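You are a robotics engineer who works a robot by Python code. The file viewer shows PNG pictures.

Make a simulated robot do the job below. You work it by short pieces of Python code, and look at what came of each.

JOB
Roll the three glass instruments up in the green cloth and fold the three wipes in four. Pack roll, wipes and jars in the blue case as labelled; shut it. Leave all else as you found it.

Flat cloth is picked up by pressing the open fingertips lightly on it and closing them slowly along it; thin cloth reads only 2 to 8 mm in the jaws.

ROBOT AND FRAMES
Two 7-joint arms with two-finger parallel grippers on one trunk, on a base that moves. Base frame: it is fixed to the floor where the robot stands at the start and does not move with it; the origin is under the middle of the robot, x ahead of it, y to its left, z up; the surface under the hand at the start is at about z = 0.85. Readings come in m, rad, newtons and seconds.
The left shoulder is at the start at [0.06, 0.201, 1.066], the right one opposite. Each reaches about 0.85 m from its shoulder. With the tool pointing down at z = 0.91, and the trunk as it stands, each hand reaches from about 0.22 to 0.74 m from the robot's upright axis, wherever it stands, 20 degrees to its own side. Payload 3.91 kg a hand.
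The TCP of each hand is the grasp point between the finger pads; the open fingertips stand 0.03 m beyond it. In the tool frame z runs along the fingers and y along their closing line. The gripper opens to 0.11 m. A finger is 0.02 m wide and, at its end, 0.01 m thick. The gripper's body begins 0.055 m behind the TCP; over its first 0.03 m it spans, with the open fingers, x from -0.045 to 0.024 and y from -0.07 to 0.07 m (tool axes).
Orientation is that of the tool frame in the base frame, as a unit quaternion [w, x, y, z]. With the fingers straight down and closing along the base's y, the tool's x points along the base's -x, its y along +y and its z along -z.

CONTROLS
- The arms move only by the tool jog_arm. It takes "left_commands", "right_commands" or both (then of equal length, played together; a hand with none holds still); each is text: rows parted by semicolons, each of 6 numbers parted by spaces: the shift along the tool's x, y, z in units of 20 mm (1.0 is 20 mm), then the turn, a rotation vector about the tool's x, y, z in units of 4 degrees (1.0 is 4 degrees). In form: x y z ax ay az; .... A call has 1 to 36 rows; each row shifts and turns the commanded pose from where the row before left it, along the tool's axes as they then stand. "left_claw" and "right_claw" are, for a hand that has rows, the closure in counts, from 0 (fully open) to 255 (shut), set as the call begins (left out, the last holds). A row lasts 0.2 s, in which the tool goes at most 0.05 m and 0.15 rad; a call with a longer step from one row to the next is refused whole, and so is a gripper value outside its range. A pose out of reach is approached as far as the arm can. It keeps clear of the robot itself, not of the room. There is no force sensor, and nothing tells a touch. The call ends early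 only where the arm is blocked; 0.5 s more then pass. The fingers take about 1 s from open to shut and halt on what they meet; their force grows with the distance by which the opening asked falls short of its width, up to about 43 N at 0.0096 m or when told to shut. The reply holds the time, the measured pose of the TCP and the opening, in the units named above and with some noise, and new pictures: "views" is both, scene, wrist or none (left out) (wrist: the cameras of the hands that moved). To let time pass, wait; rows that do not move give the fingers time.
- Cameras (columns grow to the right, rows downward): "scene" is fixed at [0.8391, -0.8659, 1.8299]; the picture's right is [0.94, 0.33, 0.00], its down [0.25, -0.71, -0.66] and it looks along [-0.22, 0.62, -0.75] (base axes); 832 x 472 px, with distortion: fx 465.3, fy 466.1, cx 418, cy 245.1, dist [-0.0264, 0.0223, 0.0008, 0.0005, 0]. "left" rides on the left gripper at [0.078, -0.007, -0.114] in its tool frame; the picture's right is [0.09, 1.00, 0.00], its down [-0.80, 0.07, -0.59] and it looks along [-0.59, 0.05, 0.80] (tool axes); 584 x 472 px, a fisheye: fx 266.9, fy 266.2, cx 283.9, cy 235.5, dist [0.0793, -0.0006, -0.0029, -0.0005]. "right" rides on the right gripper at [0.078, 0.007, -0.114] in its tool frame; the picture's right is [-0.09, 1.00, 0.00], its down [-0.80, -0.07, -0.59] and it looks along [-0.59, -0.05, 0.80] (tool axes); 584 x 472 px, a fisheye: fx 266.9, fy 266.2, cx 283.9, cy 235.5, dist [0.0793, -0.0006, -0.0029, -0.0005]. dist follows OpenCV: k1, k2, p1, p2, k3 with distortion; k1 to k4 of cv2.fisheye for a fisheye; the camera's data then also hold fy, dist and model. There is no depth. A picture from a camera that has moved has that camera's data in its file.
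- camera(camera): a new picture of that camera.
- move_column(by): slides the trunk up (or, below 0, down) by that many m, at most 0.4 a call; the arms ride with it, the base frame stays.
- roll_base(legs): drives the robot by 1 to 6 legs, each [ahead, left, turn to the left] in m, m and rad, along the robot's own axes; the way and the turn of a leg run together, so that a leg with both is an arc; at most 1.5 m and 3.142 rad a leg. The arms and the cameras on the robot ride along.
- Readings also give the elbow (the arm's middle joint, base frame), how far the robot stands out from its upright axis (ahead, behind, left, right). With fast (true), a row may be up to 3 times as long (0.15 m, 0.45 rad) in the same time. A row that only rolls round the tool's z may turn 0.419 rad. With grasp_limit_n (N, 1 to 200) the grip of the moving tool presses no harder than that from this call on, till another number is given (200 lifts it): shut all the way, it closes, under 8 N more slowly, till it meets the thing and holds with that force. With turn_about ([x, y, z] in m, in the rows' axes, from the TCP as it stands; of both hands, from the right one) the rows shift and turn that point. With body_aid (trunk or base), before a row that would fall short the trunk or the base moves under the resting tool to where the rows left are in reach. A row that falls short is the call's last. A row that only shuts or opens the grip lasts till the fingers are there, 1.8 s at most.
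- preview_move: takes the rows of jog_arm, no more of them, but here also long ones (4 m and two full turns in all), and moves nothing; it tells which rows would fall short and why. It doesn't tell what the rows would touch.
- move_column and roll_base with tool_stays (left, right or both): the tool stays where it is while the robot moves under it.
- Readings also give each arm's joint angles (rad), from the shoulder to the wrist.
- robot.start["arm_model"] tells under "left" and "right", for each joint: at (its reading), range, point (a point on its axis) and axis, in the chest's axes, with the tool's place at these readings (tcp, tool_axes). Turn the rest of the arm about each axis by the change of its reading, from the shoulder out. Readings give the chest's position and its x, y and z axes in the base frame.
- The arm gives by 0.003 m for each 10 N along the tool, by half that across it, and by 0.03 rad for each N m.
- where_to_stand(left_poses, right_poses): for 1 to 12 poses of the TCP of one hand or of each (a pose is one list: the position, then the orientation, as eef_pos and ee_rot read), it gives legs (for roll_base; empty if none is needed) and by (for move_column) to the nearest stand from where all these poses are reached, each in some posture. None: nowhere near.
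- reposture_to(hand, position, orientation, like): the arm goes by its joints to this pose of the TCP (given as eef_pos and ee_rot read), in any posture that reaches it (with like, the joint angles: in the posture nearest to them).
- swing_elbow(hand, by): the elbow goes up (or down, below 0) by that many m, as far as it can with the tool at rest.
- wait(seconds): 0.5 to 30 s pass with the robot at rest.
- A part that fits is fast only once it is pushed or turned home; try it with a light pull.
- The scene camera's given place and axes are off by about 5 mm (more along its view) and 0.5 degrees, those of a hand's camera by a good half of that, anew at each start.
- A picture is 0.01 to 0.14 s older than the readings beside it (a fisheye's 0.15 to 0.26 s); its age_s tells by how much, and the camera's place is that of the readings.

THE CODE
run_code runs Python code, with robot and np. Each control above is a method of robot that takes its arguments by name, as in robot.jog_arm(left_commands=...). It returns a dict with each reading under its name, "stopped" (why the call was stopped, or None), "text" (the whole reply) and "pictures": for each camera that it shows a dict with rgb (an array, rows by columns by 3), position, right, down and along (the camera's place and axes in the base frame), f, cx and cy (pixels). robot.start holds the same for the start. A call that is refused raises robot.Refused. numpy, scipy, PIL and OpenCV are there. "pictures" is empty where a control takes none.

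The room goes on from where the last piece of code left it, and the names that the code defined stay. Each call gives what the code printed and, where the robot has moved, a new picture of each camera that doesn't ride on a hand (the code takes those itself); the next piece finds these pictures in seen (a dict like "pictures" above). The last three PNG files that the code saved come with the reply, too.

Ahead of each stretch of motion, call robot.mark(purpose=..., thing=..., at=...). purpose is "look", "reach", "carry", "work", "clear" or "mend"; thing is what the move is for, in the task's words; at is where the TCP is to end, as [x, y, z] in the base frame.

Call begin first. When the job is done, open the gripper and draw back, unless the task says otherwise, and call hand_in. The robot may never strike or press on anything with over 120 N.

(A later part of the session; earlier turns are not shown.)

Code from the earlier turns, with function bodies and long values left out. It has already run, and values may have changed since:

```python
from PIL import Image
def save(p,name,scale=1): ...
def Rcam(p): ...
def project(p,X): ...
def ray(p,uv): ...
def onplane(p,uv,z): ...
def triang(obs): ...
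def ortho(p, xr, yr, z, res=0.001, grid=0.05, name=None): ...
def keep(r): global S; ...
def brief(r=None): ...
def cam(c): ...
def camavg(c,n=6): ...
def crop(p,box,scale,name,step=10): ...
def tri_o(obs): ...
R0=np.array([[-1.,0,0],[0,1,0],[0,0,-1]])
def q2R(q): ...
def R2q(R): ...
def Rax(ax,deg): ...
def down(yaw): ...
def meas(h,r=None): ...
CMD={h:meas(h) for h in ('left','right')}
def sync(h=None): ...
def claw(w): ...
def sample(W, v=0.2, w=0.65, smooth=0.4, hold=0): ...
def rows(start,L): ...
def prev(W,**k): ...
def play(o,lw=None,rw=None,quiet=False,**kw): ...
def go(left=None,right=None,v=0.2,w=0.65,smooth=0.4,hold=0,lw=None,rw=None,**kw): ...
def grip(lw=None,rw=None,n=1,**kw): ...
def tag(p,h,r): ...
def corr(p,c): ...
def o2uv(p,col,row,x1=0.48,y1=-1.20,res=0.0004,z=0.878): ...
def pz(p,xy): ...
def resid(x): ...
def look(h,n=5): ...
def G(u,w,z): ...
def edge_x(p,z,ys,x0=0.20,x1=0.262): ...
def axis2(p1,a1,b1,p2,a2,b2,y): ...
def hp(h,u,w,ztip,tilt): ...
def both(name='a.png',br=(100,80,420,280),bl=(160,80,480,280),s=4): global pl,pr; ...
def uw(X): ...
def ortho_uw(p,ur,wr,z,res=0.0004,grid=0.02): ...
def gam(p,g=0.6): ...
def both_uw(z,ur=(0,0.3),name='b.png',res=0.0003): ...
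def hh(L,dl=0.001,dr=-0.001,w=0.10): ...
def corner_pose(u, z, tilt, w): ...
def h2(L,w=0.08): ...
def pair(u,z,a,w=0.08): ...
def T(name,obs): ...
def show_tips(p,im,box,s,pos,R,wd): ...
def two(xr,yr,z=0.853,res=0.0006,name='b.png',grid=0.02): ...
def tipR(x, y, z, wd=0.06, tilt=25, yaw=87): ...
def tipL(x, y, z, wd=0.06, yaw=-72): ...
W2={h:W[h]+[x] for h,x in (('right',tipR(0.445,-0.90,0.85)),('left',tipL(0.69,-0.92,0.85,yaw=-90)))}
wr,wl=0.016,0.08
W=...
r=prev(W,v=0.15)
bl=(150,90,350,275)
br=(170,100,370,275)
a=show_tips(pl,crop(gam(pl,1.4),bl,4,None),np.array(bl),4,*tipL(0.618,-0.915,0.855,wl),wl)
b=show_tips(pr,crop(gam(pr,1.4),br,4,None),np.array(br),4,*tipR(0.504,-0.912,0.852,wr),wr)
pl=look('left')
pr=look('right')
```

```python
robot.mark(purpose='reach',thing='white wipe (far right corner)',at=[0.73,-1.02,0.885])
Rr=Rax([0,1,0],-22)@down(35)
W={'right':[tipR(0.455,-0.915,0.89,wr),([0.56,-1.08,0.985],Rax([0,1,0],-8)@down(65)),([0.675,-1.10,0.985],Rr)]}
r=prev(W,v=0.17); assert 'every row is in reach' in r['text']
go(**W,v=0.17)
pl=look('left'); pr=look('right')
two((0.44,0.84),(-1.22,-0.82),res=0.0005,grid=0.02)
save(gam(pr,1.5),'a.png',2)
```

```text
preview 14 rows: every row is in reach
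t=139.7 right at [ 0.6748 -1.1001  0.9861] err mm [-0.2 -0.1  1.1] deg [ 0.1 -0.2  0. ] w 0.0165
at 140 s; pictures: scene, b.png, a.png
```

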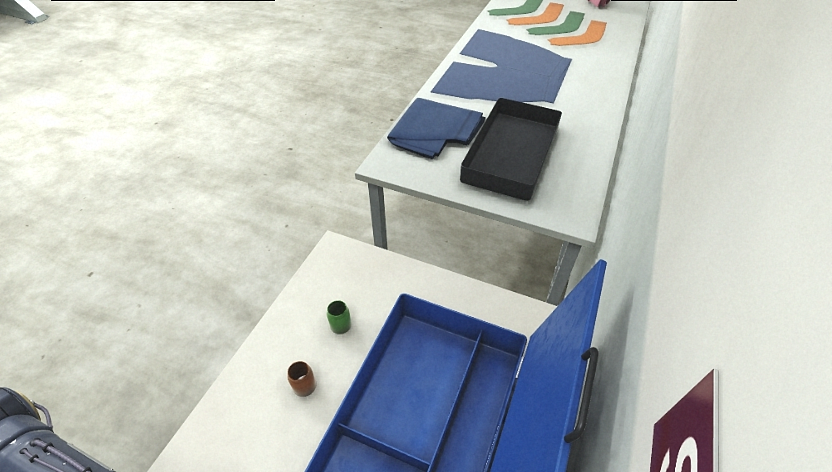

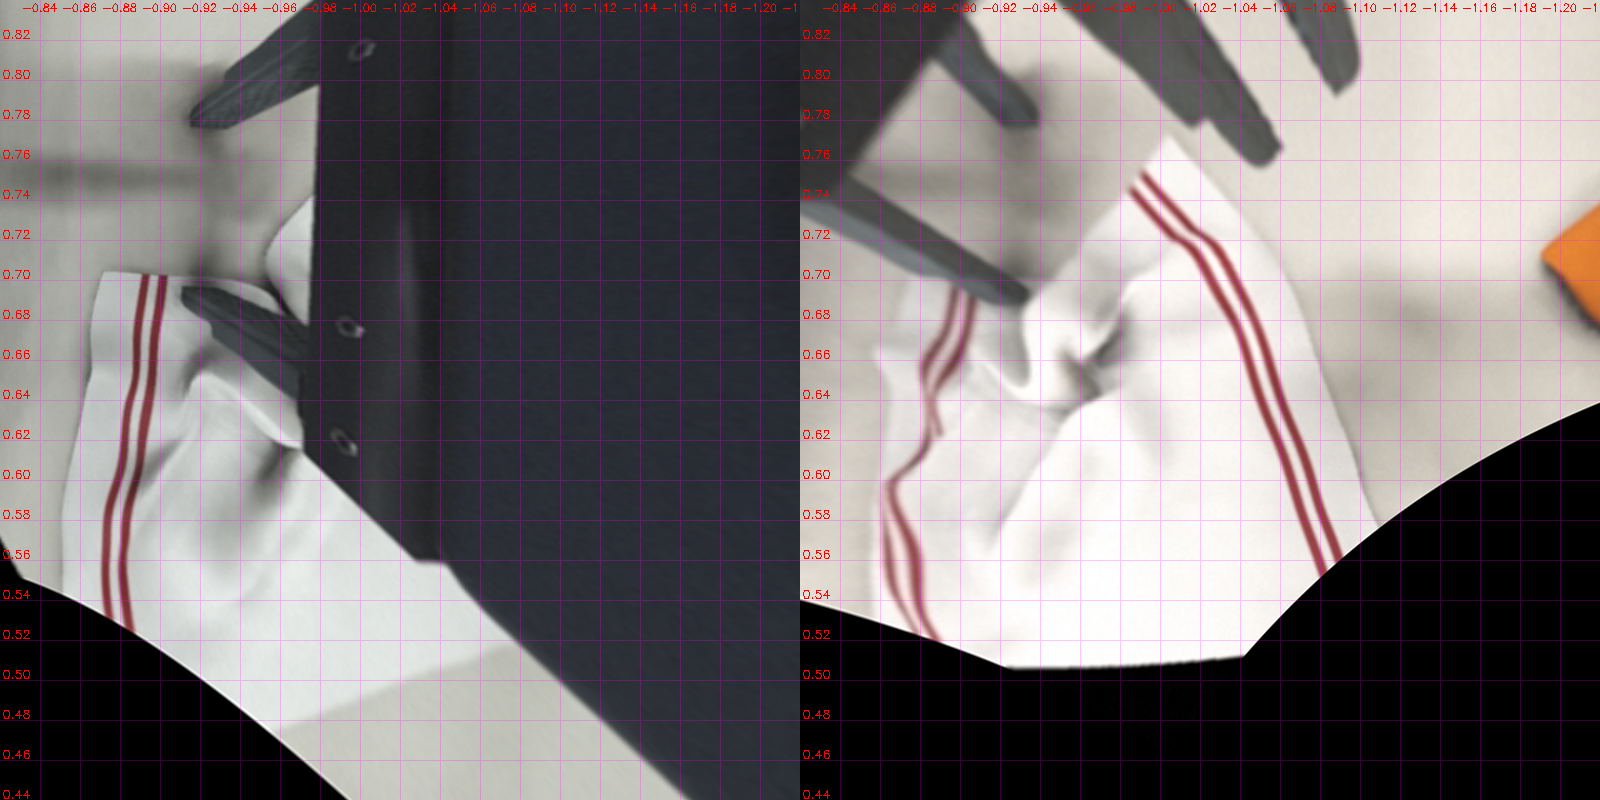

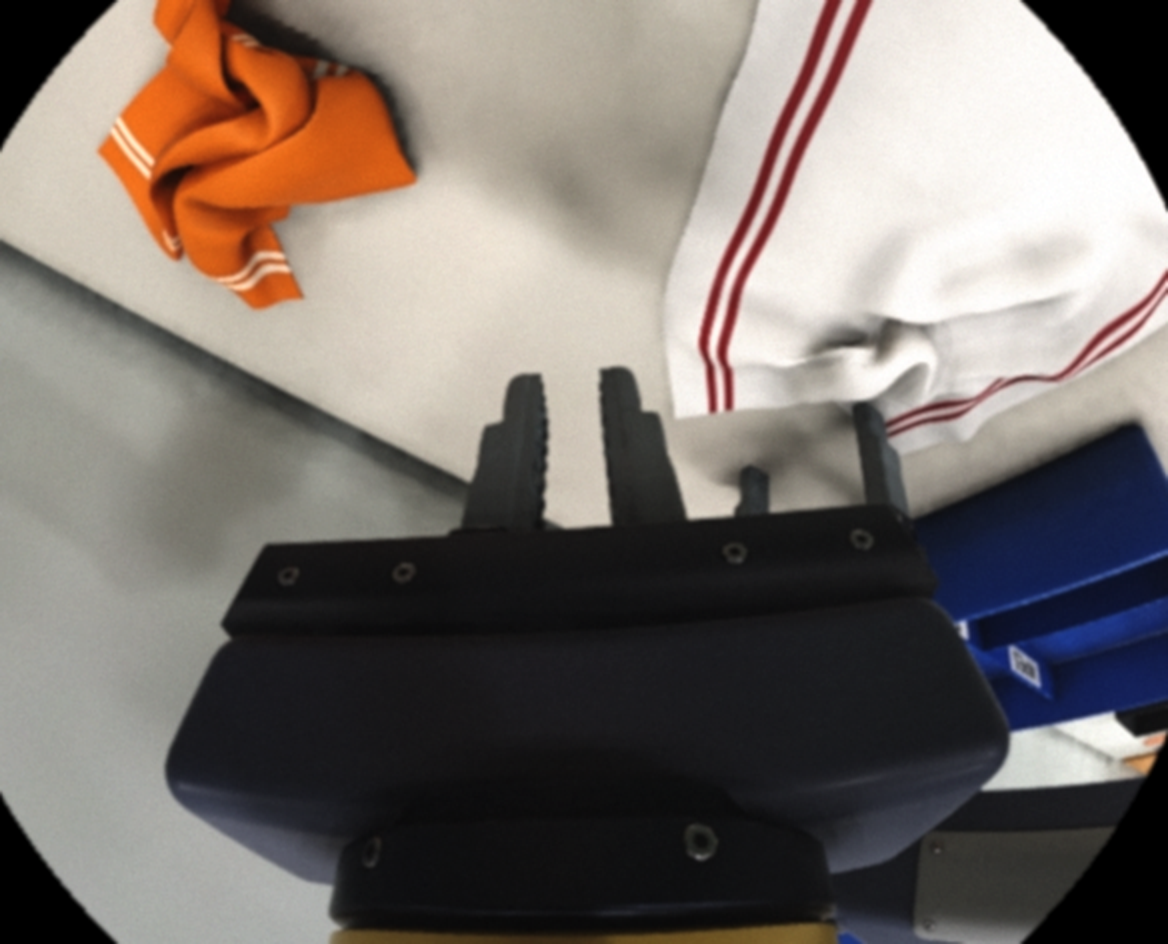

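```python
def tip(x,y,z,yaw,tilt=0,off=(None,0)):
    R=Rax([0,0,1],yaw)@Rax([0,1,0],-tilt)@R0
    ox=(0.01 if tilt>3 else 0.0) if off[0] is None else off[0]
    return (np.array([x,y,z])-R@np.array([ox,off[1],0.03]),R)
W={'right':[tip(0.735,-1.028,0.885,50,26),tip(0.740,-1.020,0.848,50,26)]}
r=prev({'right':W['right']+[tip(0.699,-1.109,0.848,35,20)]}); assert 'every row is in reach' in r['text']
go(**W,v=[0.12,0.05],rw=0.0,grasp_limit_n=20)
robot.mark(purpose='work',thing='white wipe (stretch the far edge)',at=tip(0.699,-1.109,0.848,35,20)[0].tolist())
go(right=[tip(0.699,-1.110,0.848,30,22)],left=[tipL(0.7055,-0.9115,0.8495,wl,yaw=-86)],v=0.05,w=0.3)
pl=look('left'); pr=look('right')
two((0.40,0.80),(-1.22,-0.82),res=0.0005,grid=0.02)
```

```text
preview 9 rows: every row is in reach
t=142.0 right at [ 0.7382 -1.0228  0.8819] err mm [0.9 0.4 2.6] deg [-0.  -0.5 -0. ] w 0.0
t=144.0 left at [ 0.7408 -0.9173  0.8814] err mm [-9.6 -8.9  1.9] deg [-0.   0.2 -3.5] w 0.0803
t=144.0 right at [ 0.7141 -1.0752  0.8821] err mm [16.8 35.8  2.5] deg [ 1.2 -1.6  7.8] w 0.0
at 144 s; pictures: scene, b.png
```

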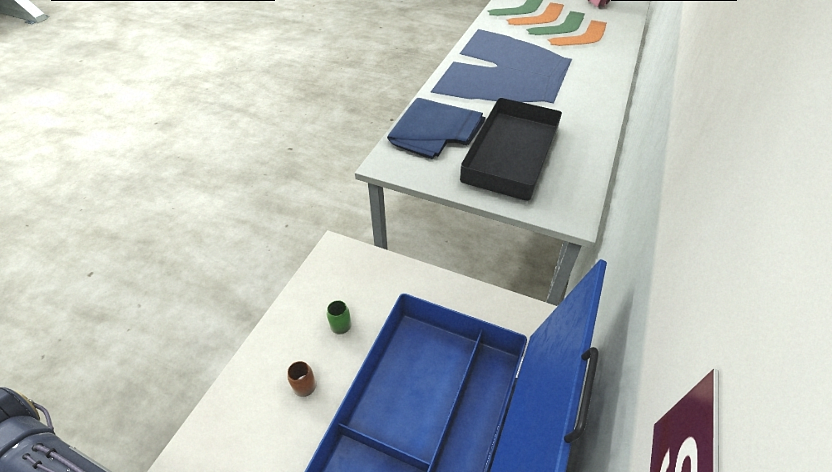

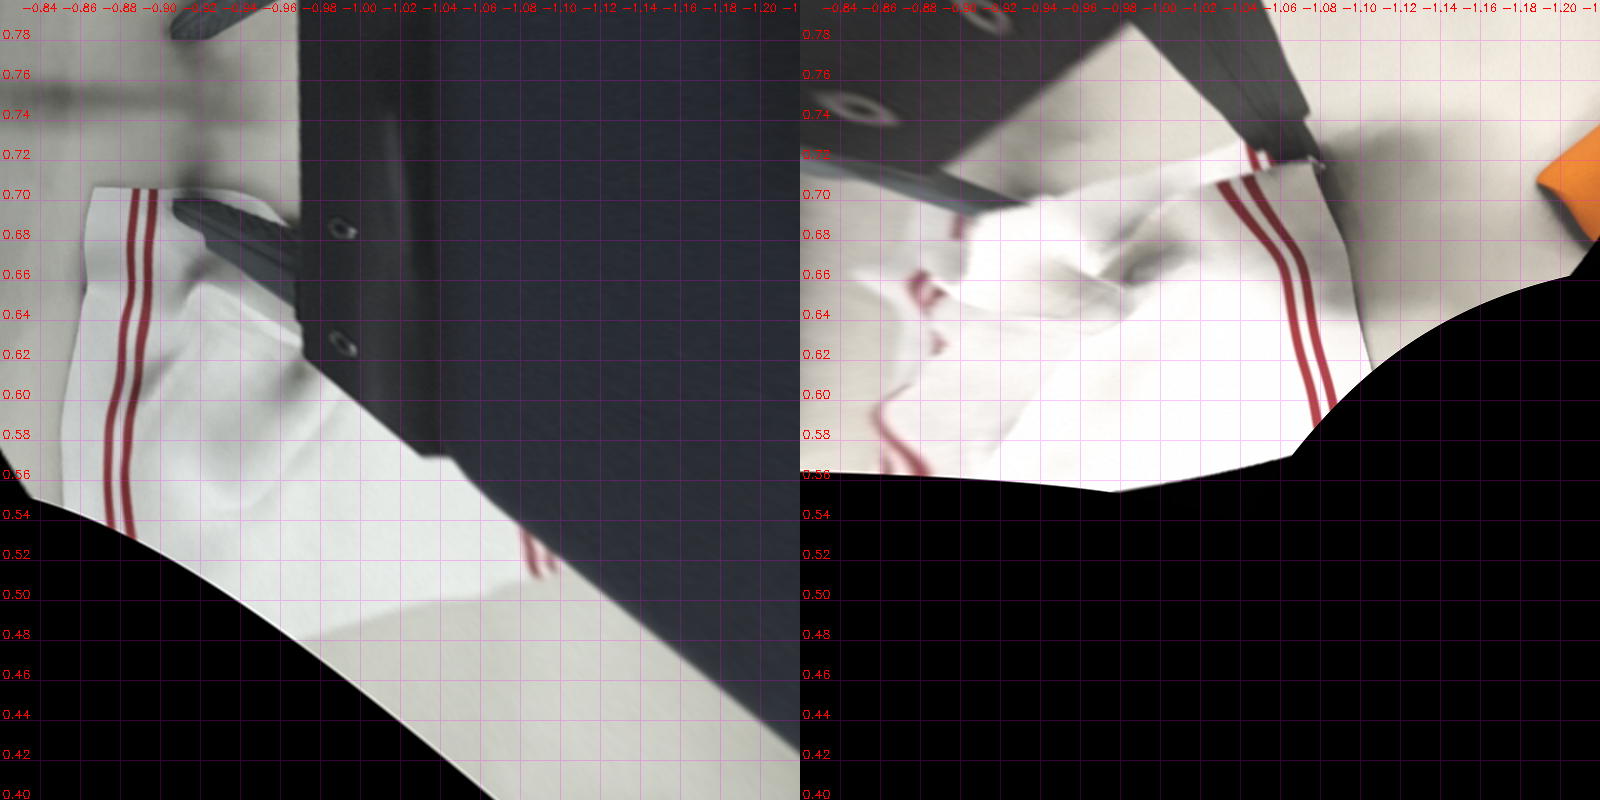

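```python
print(S['text'])
save(gam(pr,1.5),'a.png',2)
```

```text
clock: 144.0
left_eef_pos: [0.7408, -0.9173, 0.8814]
left_ee_rot: [-0.001, 0.704, 0.71, -0.001]
left_gripper_width: 0.0803
left_joint angles: [-0.072, 1.55, -0.11, 0.023, -0.241, 1.593, -1.445]
left_elbow: [0.429, -0.881, 1.081]
left hand out of reach, approached as far as the arm can: row 7 (row 7: joint 4 at its end (1 is at the shoulder); short by 0.004 m and 0.017 rad)
right_eef_pos: [0.7141, -1.0752, 0.8821]
right_ee_rot: [0.196, -0.317, 0.926, 0.068]
right_gripper_width: 0.0
right_joint angles: [-0.237, 1.222, 0.019, 0.897, -0.227, 0.745, -0.38]
right_elbow: [0.3821, -1.232, 1.201]
left joints allow a turn about the tool's z of: [1.571, -4.363]
right joints allow a turn about the tool's z of: [3.84, -2.967]
trunk travel left (down, up): [-0.51, 0.08]
robot x, y, heading: [0.0248, -1.0435, -0.052]
stands out: [0.77, 0.29, 0.29, 0.29]
chest position: [0.0257, -1.0423, 1.0663]
chest axes: [[0.9987, -0.0512, -0.0026], [0.0512, 0.9987, 0.0], [0.0026, -0.0001, 1.0]]
at 144 s; pictures: a.png
```

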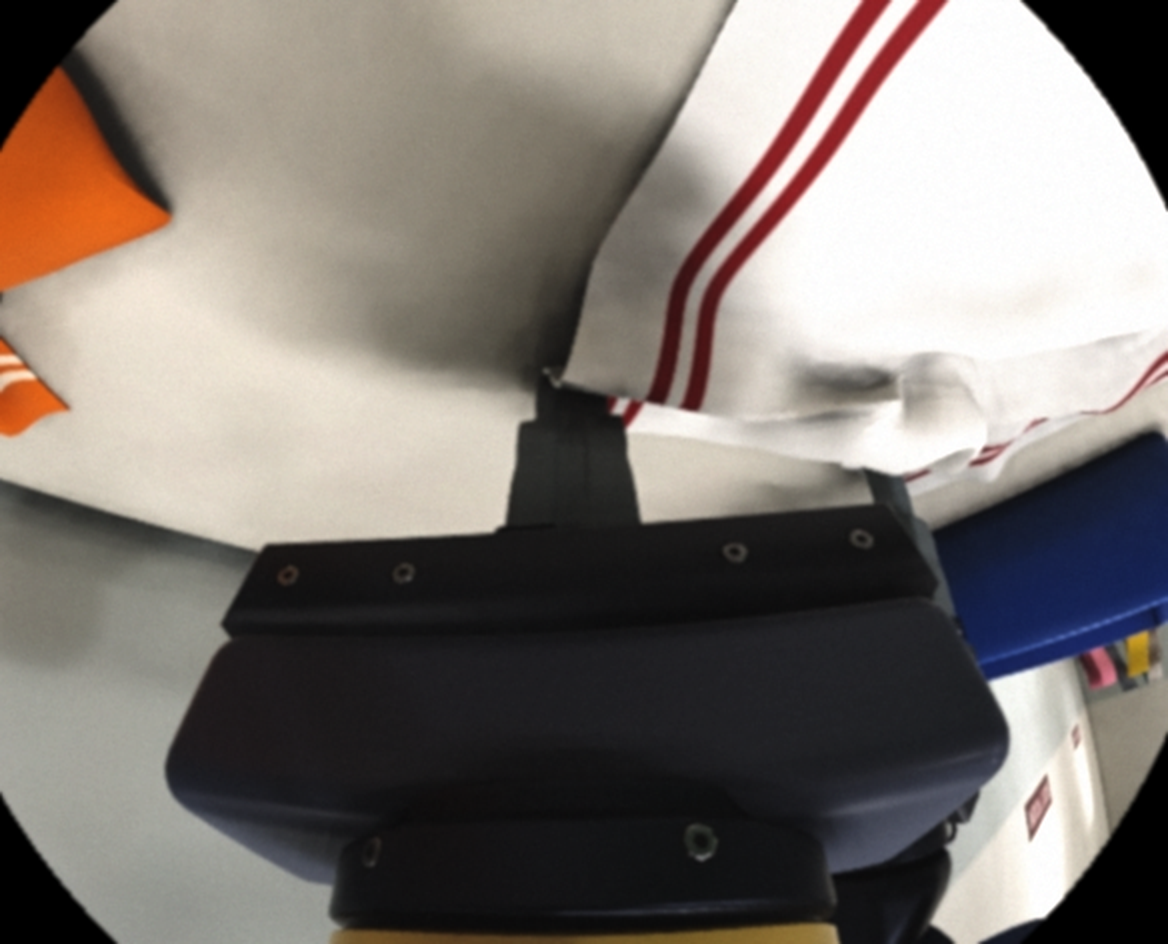

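```python
_play=play
def play(o,lw=None,rw=None,quiet=False,check=True,**kw):
    if check:
        a={}
        for h in o:
            L=o[h]
            if len(L)>36: L=[L[i] for i in np.linspace(0,len(L)-1,36).round().astype(int)]
            a[h+'_commands']=rows(CMD[h],L)
        r=robot.preview_move(**a)
        if 'every row is in reach' not in r['text']:
            raise RuntimeError('PREVIEW: '+r['text'])
    r=_play(o,lw,rw,quiet,**kw)
    if 'out of reach' in r['text'] or 'short' in r['text']:
        print(r['text']); sync(); raise RuntimeError('fell short')
    return r
# commanded poses after row 7
CMD['right']=tip(0.740,-1.020,0.848,50,26); CMD['left']=tipL(0.692,-0.922,0.850,wl,yaw=-93)
o=sample({'right':[tip(0.699,-1.110,0.848,30,22)],'left':[tipL(0.7055,-0.9115,0.8495,wl,yaw=-86)]},0.05,0.3)
print(o['right'][6][0],o['left'][6][0])
CMD['right']=o['right'][6]; p,R=meas('left'); CMD['left']=(np.r_[p[:2],0.8797],o['left'][6][1])
go(right=[tip(0.712,-1.116,0.848,32,23)],left=[tipL(0.692,-0.914,0.8497,wl,yaw=-88)],v=0.05,w=0.3,smooth=0.2)
pl=look('left'); pr=look('right')
two((0.40,0.80),(-1.22,-0.82),res=0.0005,grid=0.02)
save(gam(pr,1.5),'a.png',2)
```

```text
[ 0.71330783 -1.07586558  0.87947596] [ 0.74500956 -0.91475862  0.8797    ]
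t=145.5 left at [ 0.7376 -0.9119  0.8817] err mm [0.6 0.5 2. ] deg [-0.2 -0.1 -0.9] w 0.08
t=145.5 right at [ 0.7104 -1.1169  0.8821] err mm [0.5 0.4 2.6] deg [ 0.1 -0.2 -0.1] w 0.0
at 146 s; pictures: scene, b.png, a.png
```

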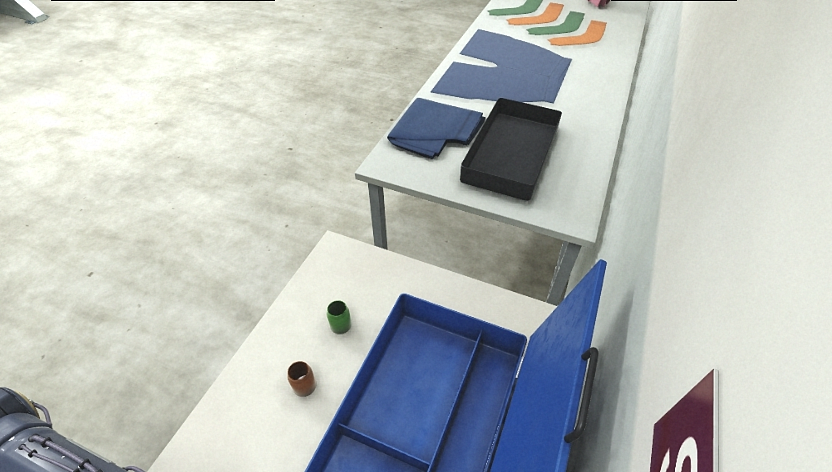

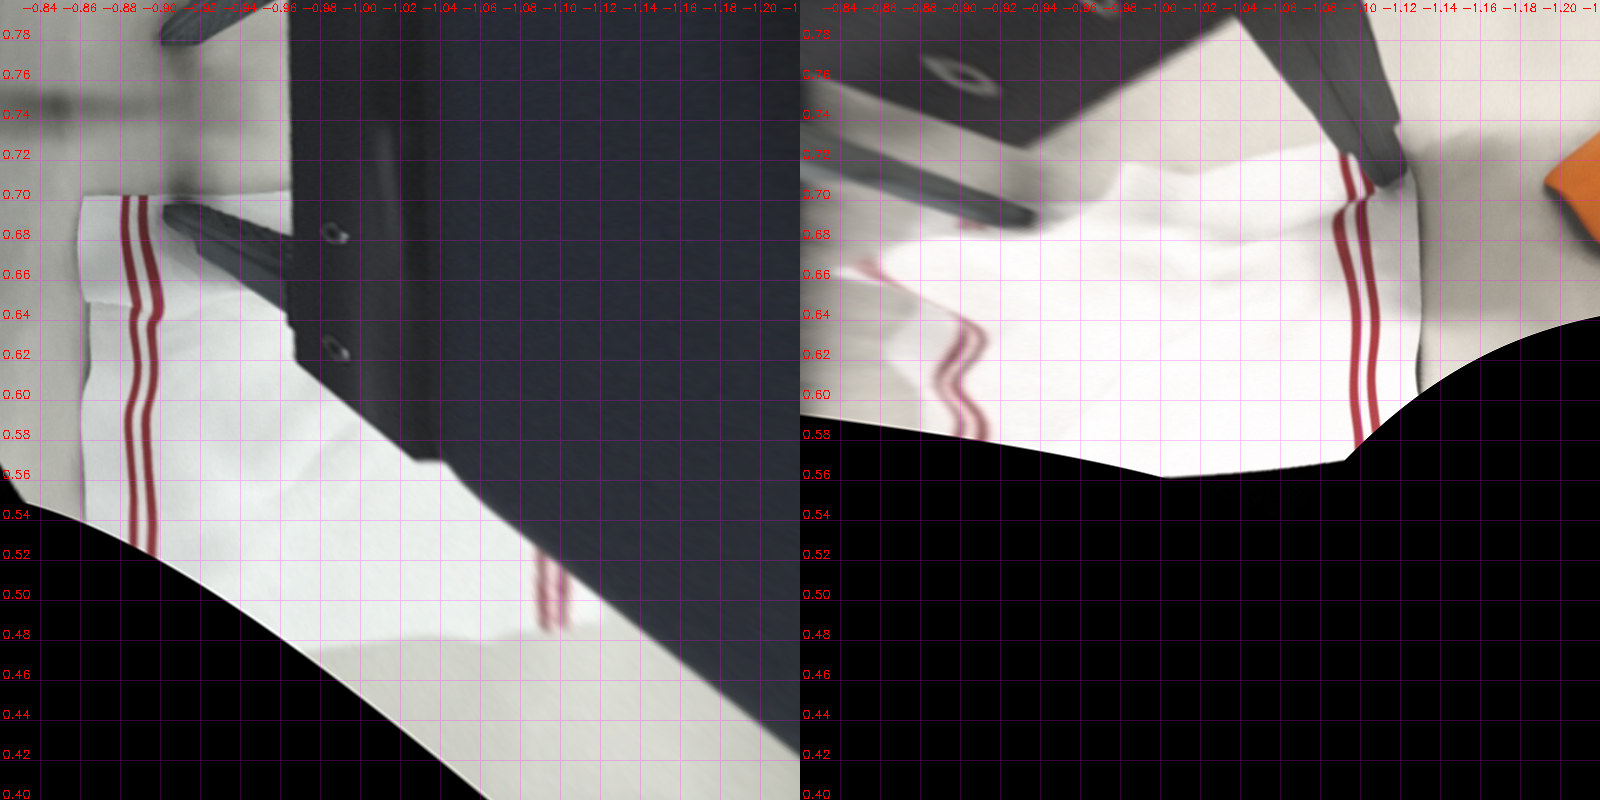

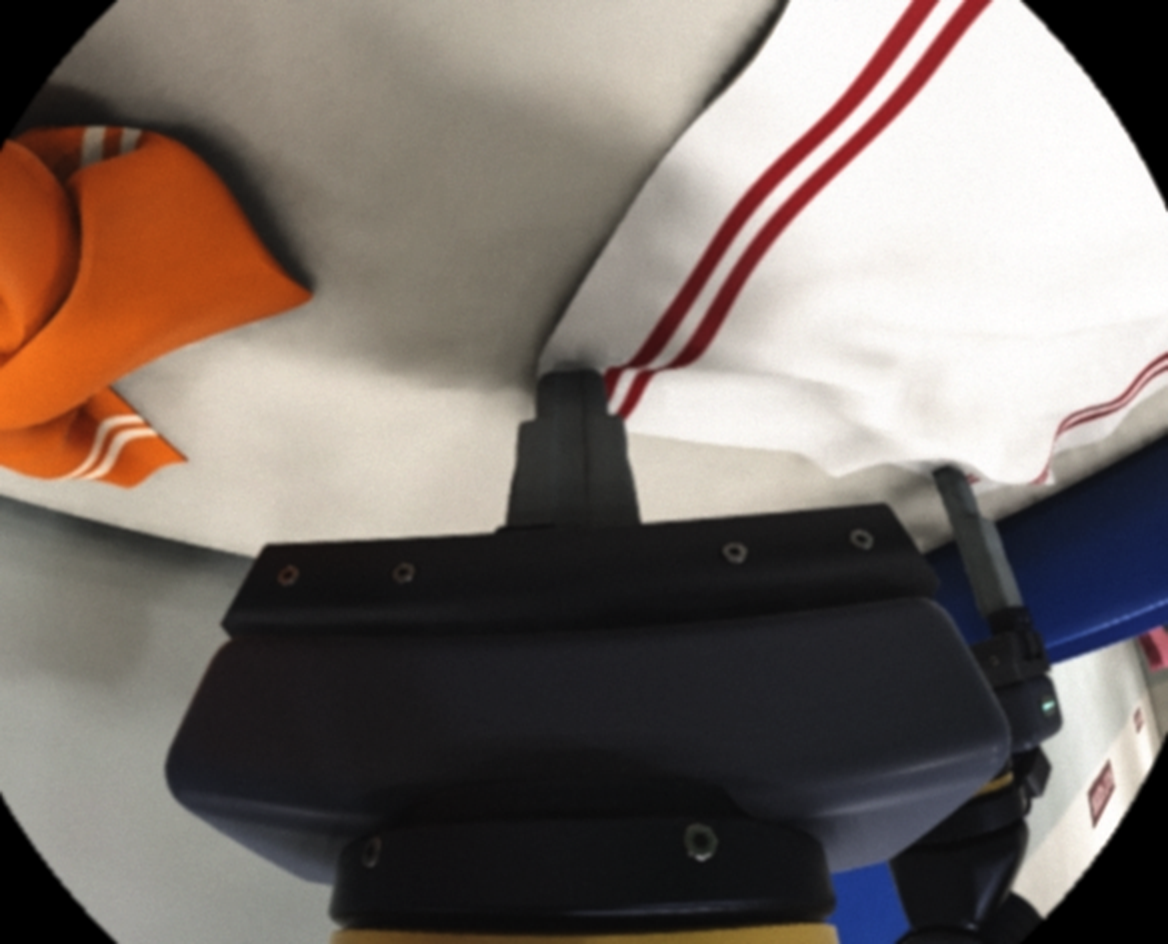

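```python
robot.mark(purpose='reach',thing='white wipe (near corners)',at=[0.495,-1.105,0.878])
pL,RL=CMD['left']; pR,RR=CMD['right']
go(left=[(pL+[-0.01,0,0.04],None),([0.60,-0.895,0.97],None),([0.50,-0.89,0.96],down(-88))],right=[(pR+[-0.005,0,0.04],None),([0.61,-1.115,0.97],Rax([0,0,1],65)@Rax([0,1,0],-10)@R0),([0.51,-1.11,0.96],down(92))],v=[0.08,0.2,0.15],w=0.7,lw=0.044,rw=0.044)
pl=look('left'); pr=look('right')
two((0.40,0.80),(-1.20,-0.80),res=0.0005,grid=0.02)
```

```text
t=148.6 left at [ 0.4995 -0.8852  0.9575] err mm [-0.5  4.8 -2.5] deg [-0.2 -0.5 -0.9] w 0.044
t=148.6 right at [ 0.5098 -1.1097  0.9611] err mm [-0.2  0.3  1.1] deg [ 0.1 -0.1 -0.1] w 0.0445
at 149 s; pictures: scene, b.png
```

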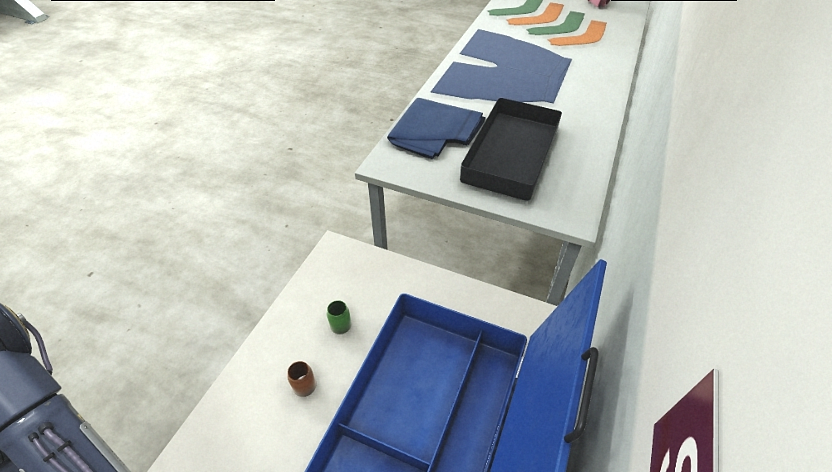

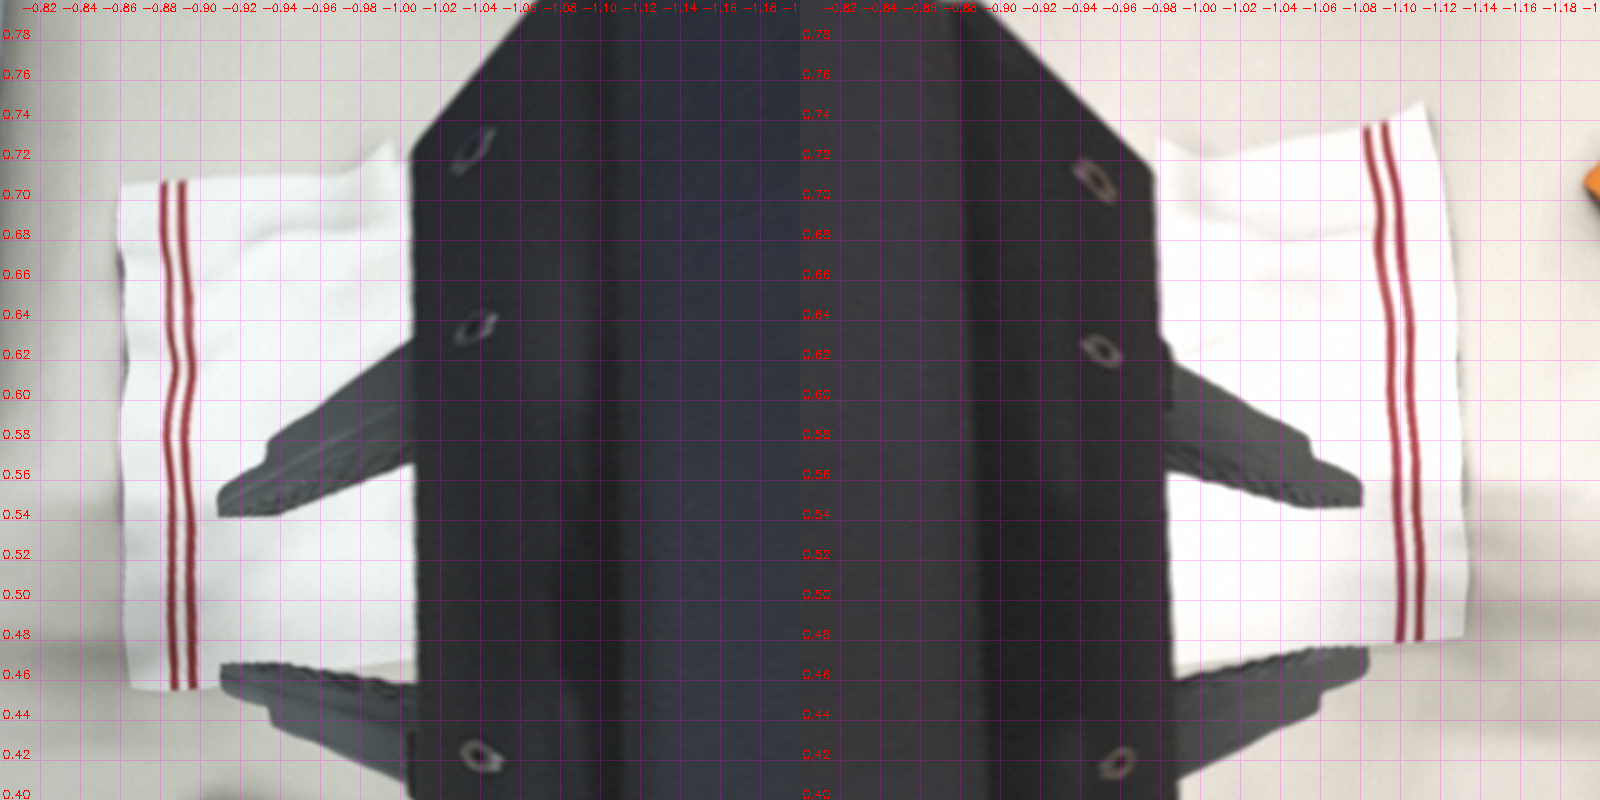

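```python
p,R=meas('left'); CMD['left']=(p+[0.0005,-0.0002,0],R)
aL=np.array([0.455+0.018,-0.890,0.8783]); aR=np.array([0.480+0.018,-1.108,0.8775])
go(left=[(aL+[0,0,0.03],down(-87)),(aL,None)],right=[(aR+[0,0,0.03],down(94)),(aR,None)],v=[0.1,0.05],smooth=0.2)
robot.mark(purpose='work',thing='white wipe (pinch near edge)',at=aR.tolist())
grip(lw=0,rw=0,grasp_limit_n=7.9)
both(br=(130,100,400,275),bl=(170,100,440,275))
```

```text
t=150.3 left at [ 0.4724 -0.8902  0.8815] err mm [-0.6 -0.2  3.2] deg [ 0.1 -0.1 -0. ] w 0.044
t=150.3 right at [ 0.4976 -1.1072  0.8808] err mm [-0.4  0.8  3.3] deg [ 0.1 -0.1 -0.2] w 0.0442
t=154.2 left at [ 0.473  -0.8903  0.8815] err mm [-0.  -0.3  3.2] deg [0.  0.  0.2] w 0.0027
t=154.2 right at [ 0.4983 -1.1075  0.8808] err mm [0.3 0.5 3.3] deg [-0.1 -0.6 -0.1] w 0.0127
at 154 s; pictures: scene, a.png
```

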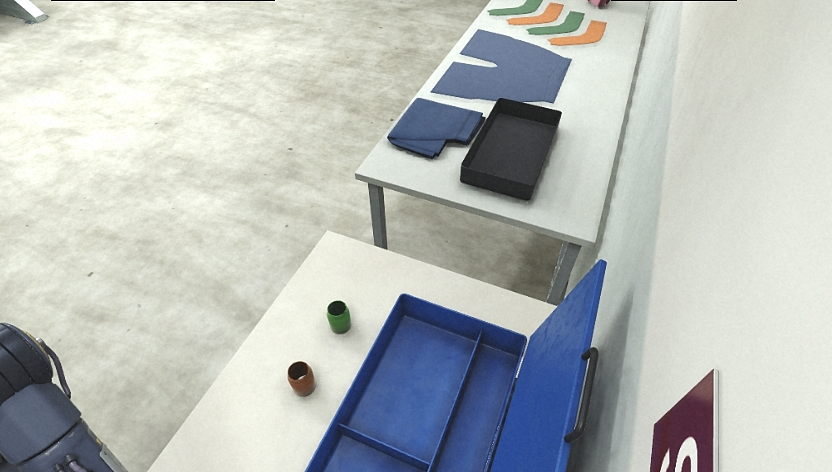

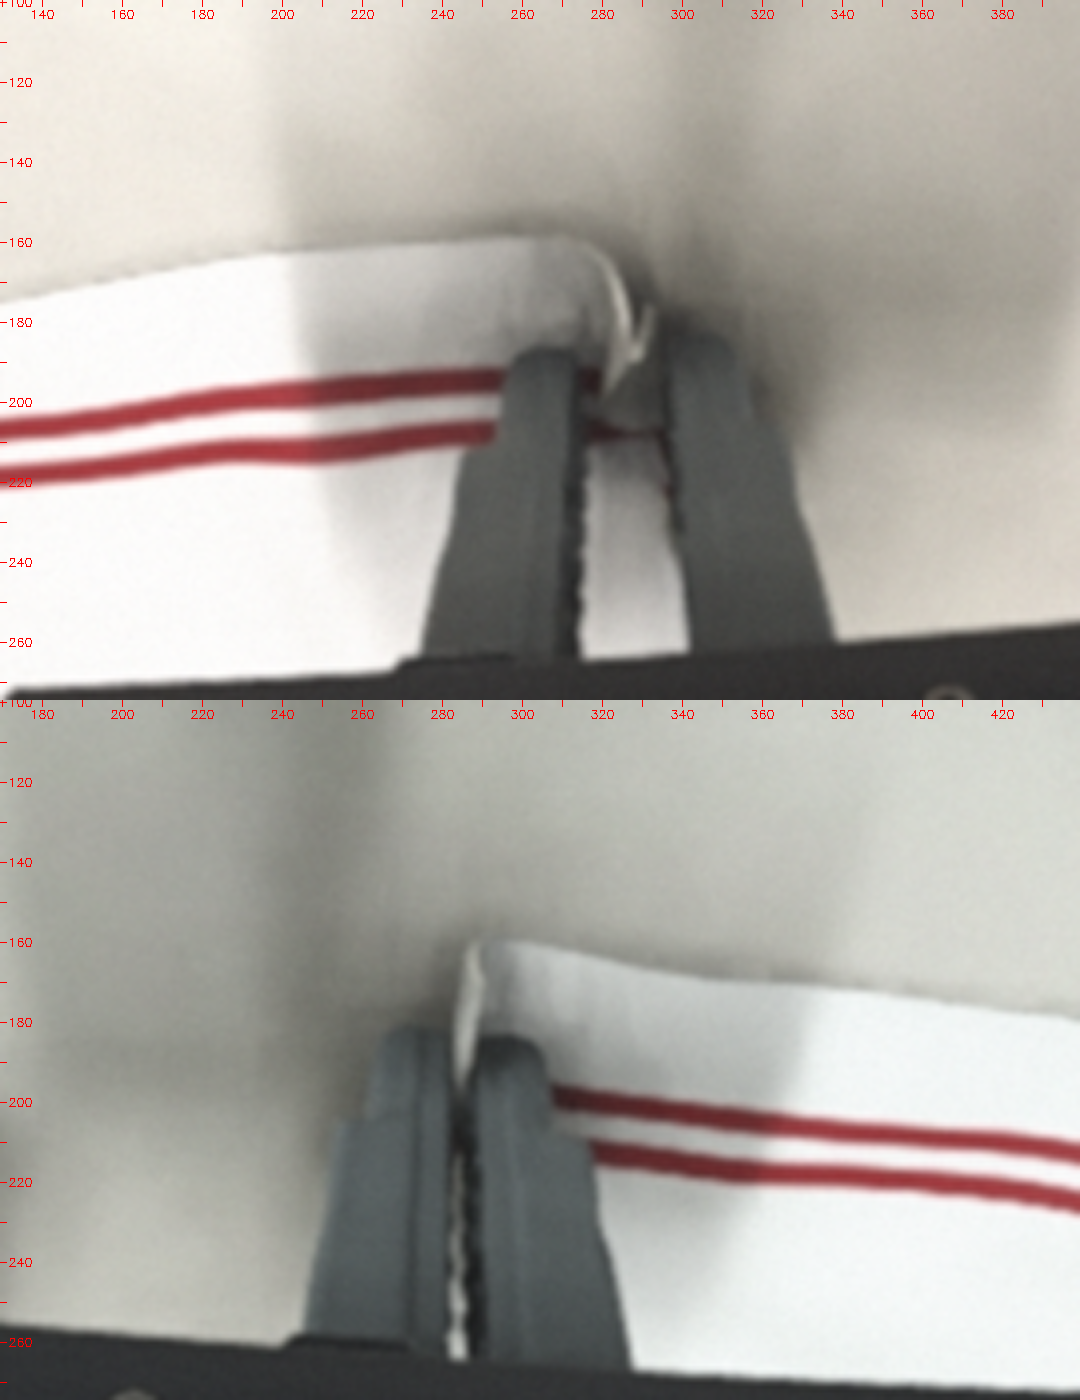

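```python
go(left=[(aL+[0,0,0.002],None)],right=[(aR+[0,0,0.002],None)],v=0.02,smooth=0.1,hold=2,lw=0,rw=0,grasp_limit_n=25)
both(br=(130,100,400,275),bl=(170,100,440,275))
```

```text
t=155.0 left at [ 0.473  -0.8904  0.8817] err mm [-0.  -0.4  1.4] deg [0.  0.  0.2] w 0.0025
t=155.0 right at [ 0.4978 -1.108   0.8821] err mm [-0.2  0.   2.6] deg [-0.1 -0.2  0.3] w 0.0092
at 155 s; pictures: scene, a.png
```

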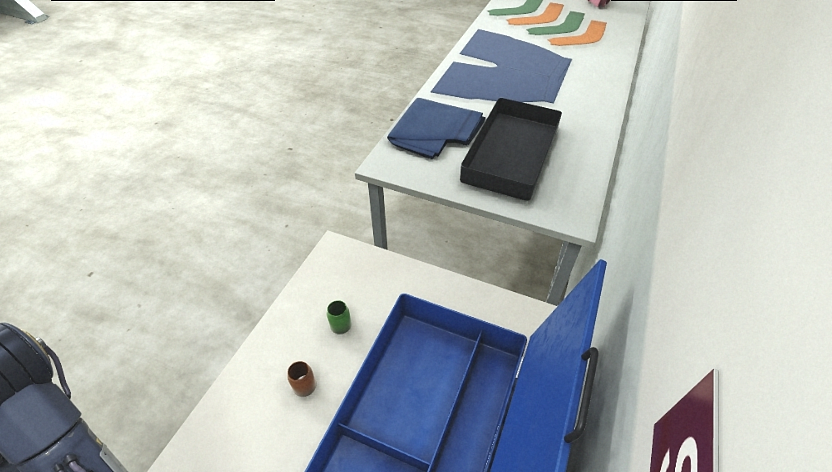

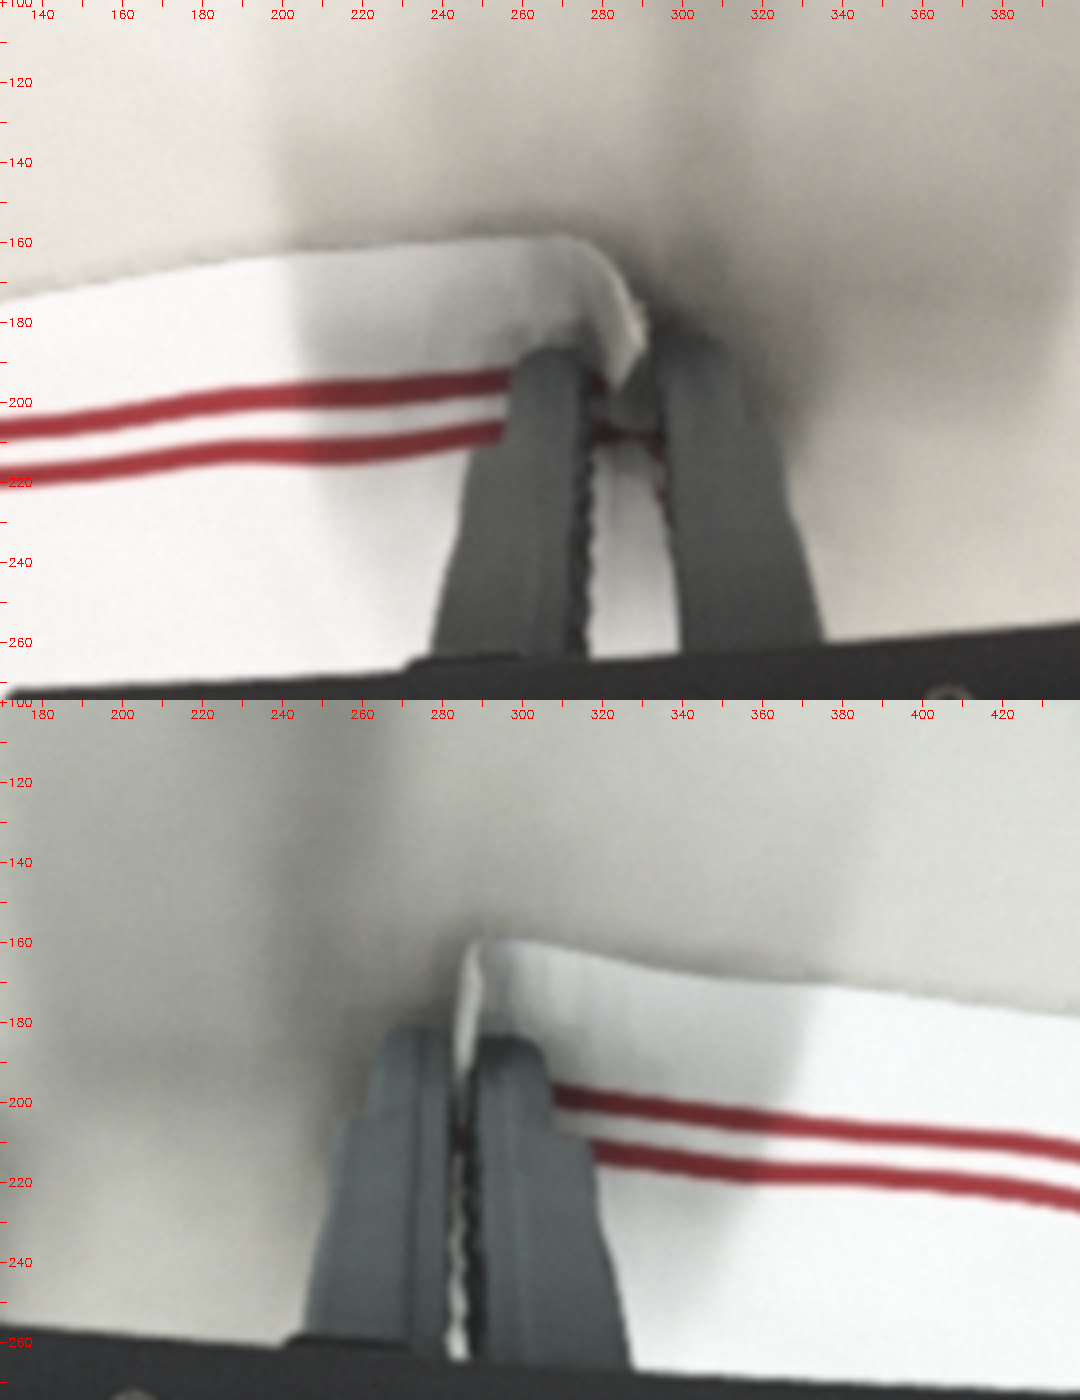

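```python
robot.mark(purpose='work',thing='white wipe (first fold)',at=[0.62,-1.12,0.895])
def tp(h,x,y,z,yaw,tilt=0):
    # pinch point at the fingertips; yaw = direction of the fold (deg); tilt leans the hand's top that way
    R=Rax([0,0,1],yaw)@Rax([0,1,0],tilt)@down(90 if h=='right' else -90)
    return (np.array([x,y,z])-0.03*R[:,2],R)
go(left=[tp('left',0.471,-0.890,0.862,3),tp('left',0.452,-0.888,0.868,-3),tp('left',0.475,-0.889,0.915,-3,4),tp('left',0.53,-0.892,0.93,-3,8)],
   right=[tp('right',0.494,-1.108,0.862,4),tp('right',0.442,-1.108,0.868,-3),tp('right',0.464,-1.109,0.915,-3,4),tp('right',0.519,-1.112,0.93,-3,8)],v=0.07,w=0.4)
pl=look('left'); pr=look('right')
two((0.40,0.76),(-1.20,-0.80),res=0.0005,grid=0.02)
```

```text
t=158.2 left at [ 0.5341 -0.8916  0.9601] err mm [-0.1  0.6  0.4] deg [-0.2  0.3  0.1] w 0.0025
t=158.2 right at [ 0.523  -1.112   0.9605] err mm [-0.2  0.2  0.8] deg [ 0.1 -0.2  0.2] w 0.0025
at 158 s; pictures: scene, b.png
```

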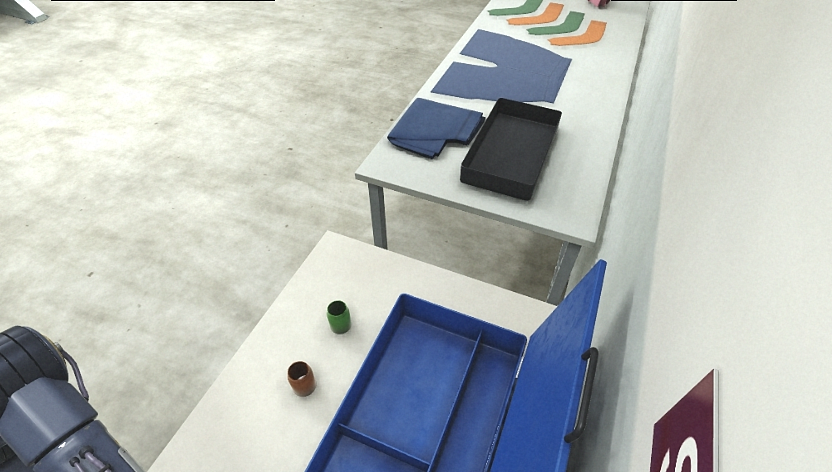

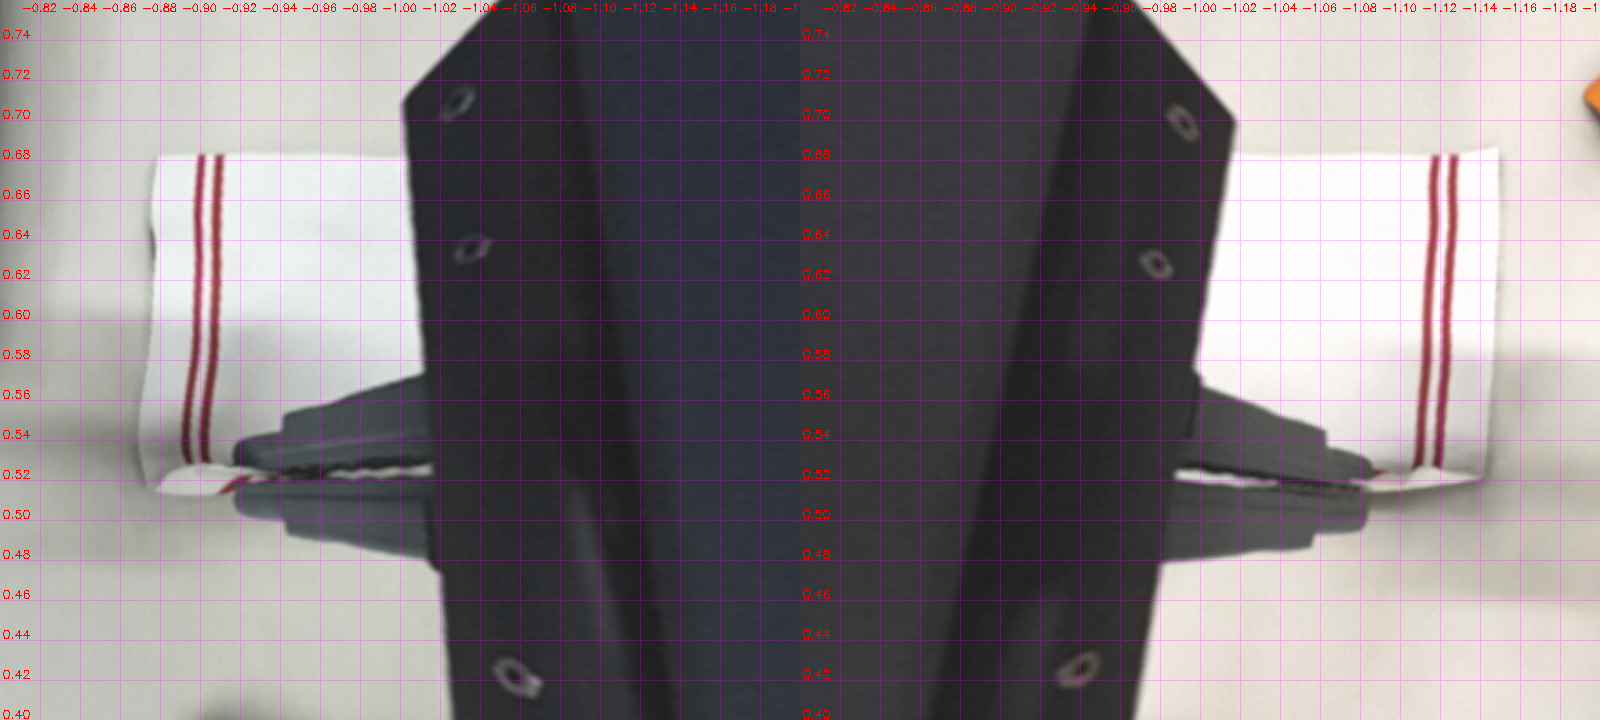

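```python
go(left=[tp('left',0.585,-0.898,0.915,-1,12),tp('left',0.63,-0.902,0.885,0,15),tp('left',0.648,-0.903,0.864,0,15)],
   right=[tp('right',0.585,-1.119,0.915,-1,12),tp('right',0.636,-1.124,0.885,0,14),tp('right',0.656,-1.125,0.864,0,12)],v=0.07,w=0.4)
pl=look('left'); pr=look('right')
two((0.48,0.76),(-1.20,-0.80),res=0.0005,grid=0.02)
both(br=(170,100,440,275),bl=(130,100,400,275))
```

```text
t=162.0 left at [ 0.6564 -0.9032  0.8925] err mm [ 0.6 -0.2 -0.5] deg [ 0.1  0.2 -0. ] w 0.0025
t=162.0 right at [ 0.6628 -1.124   0.8942] err mm [0.6 1.  0.9] deg [ 0.  -0.2  0.1] w 0.0025
at 162 s; pictures: scene, b.png, a.png
```

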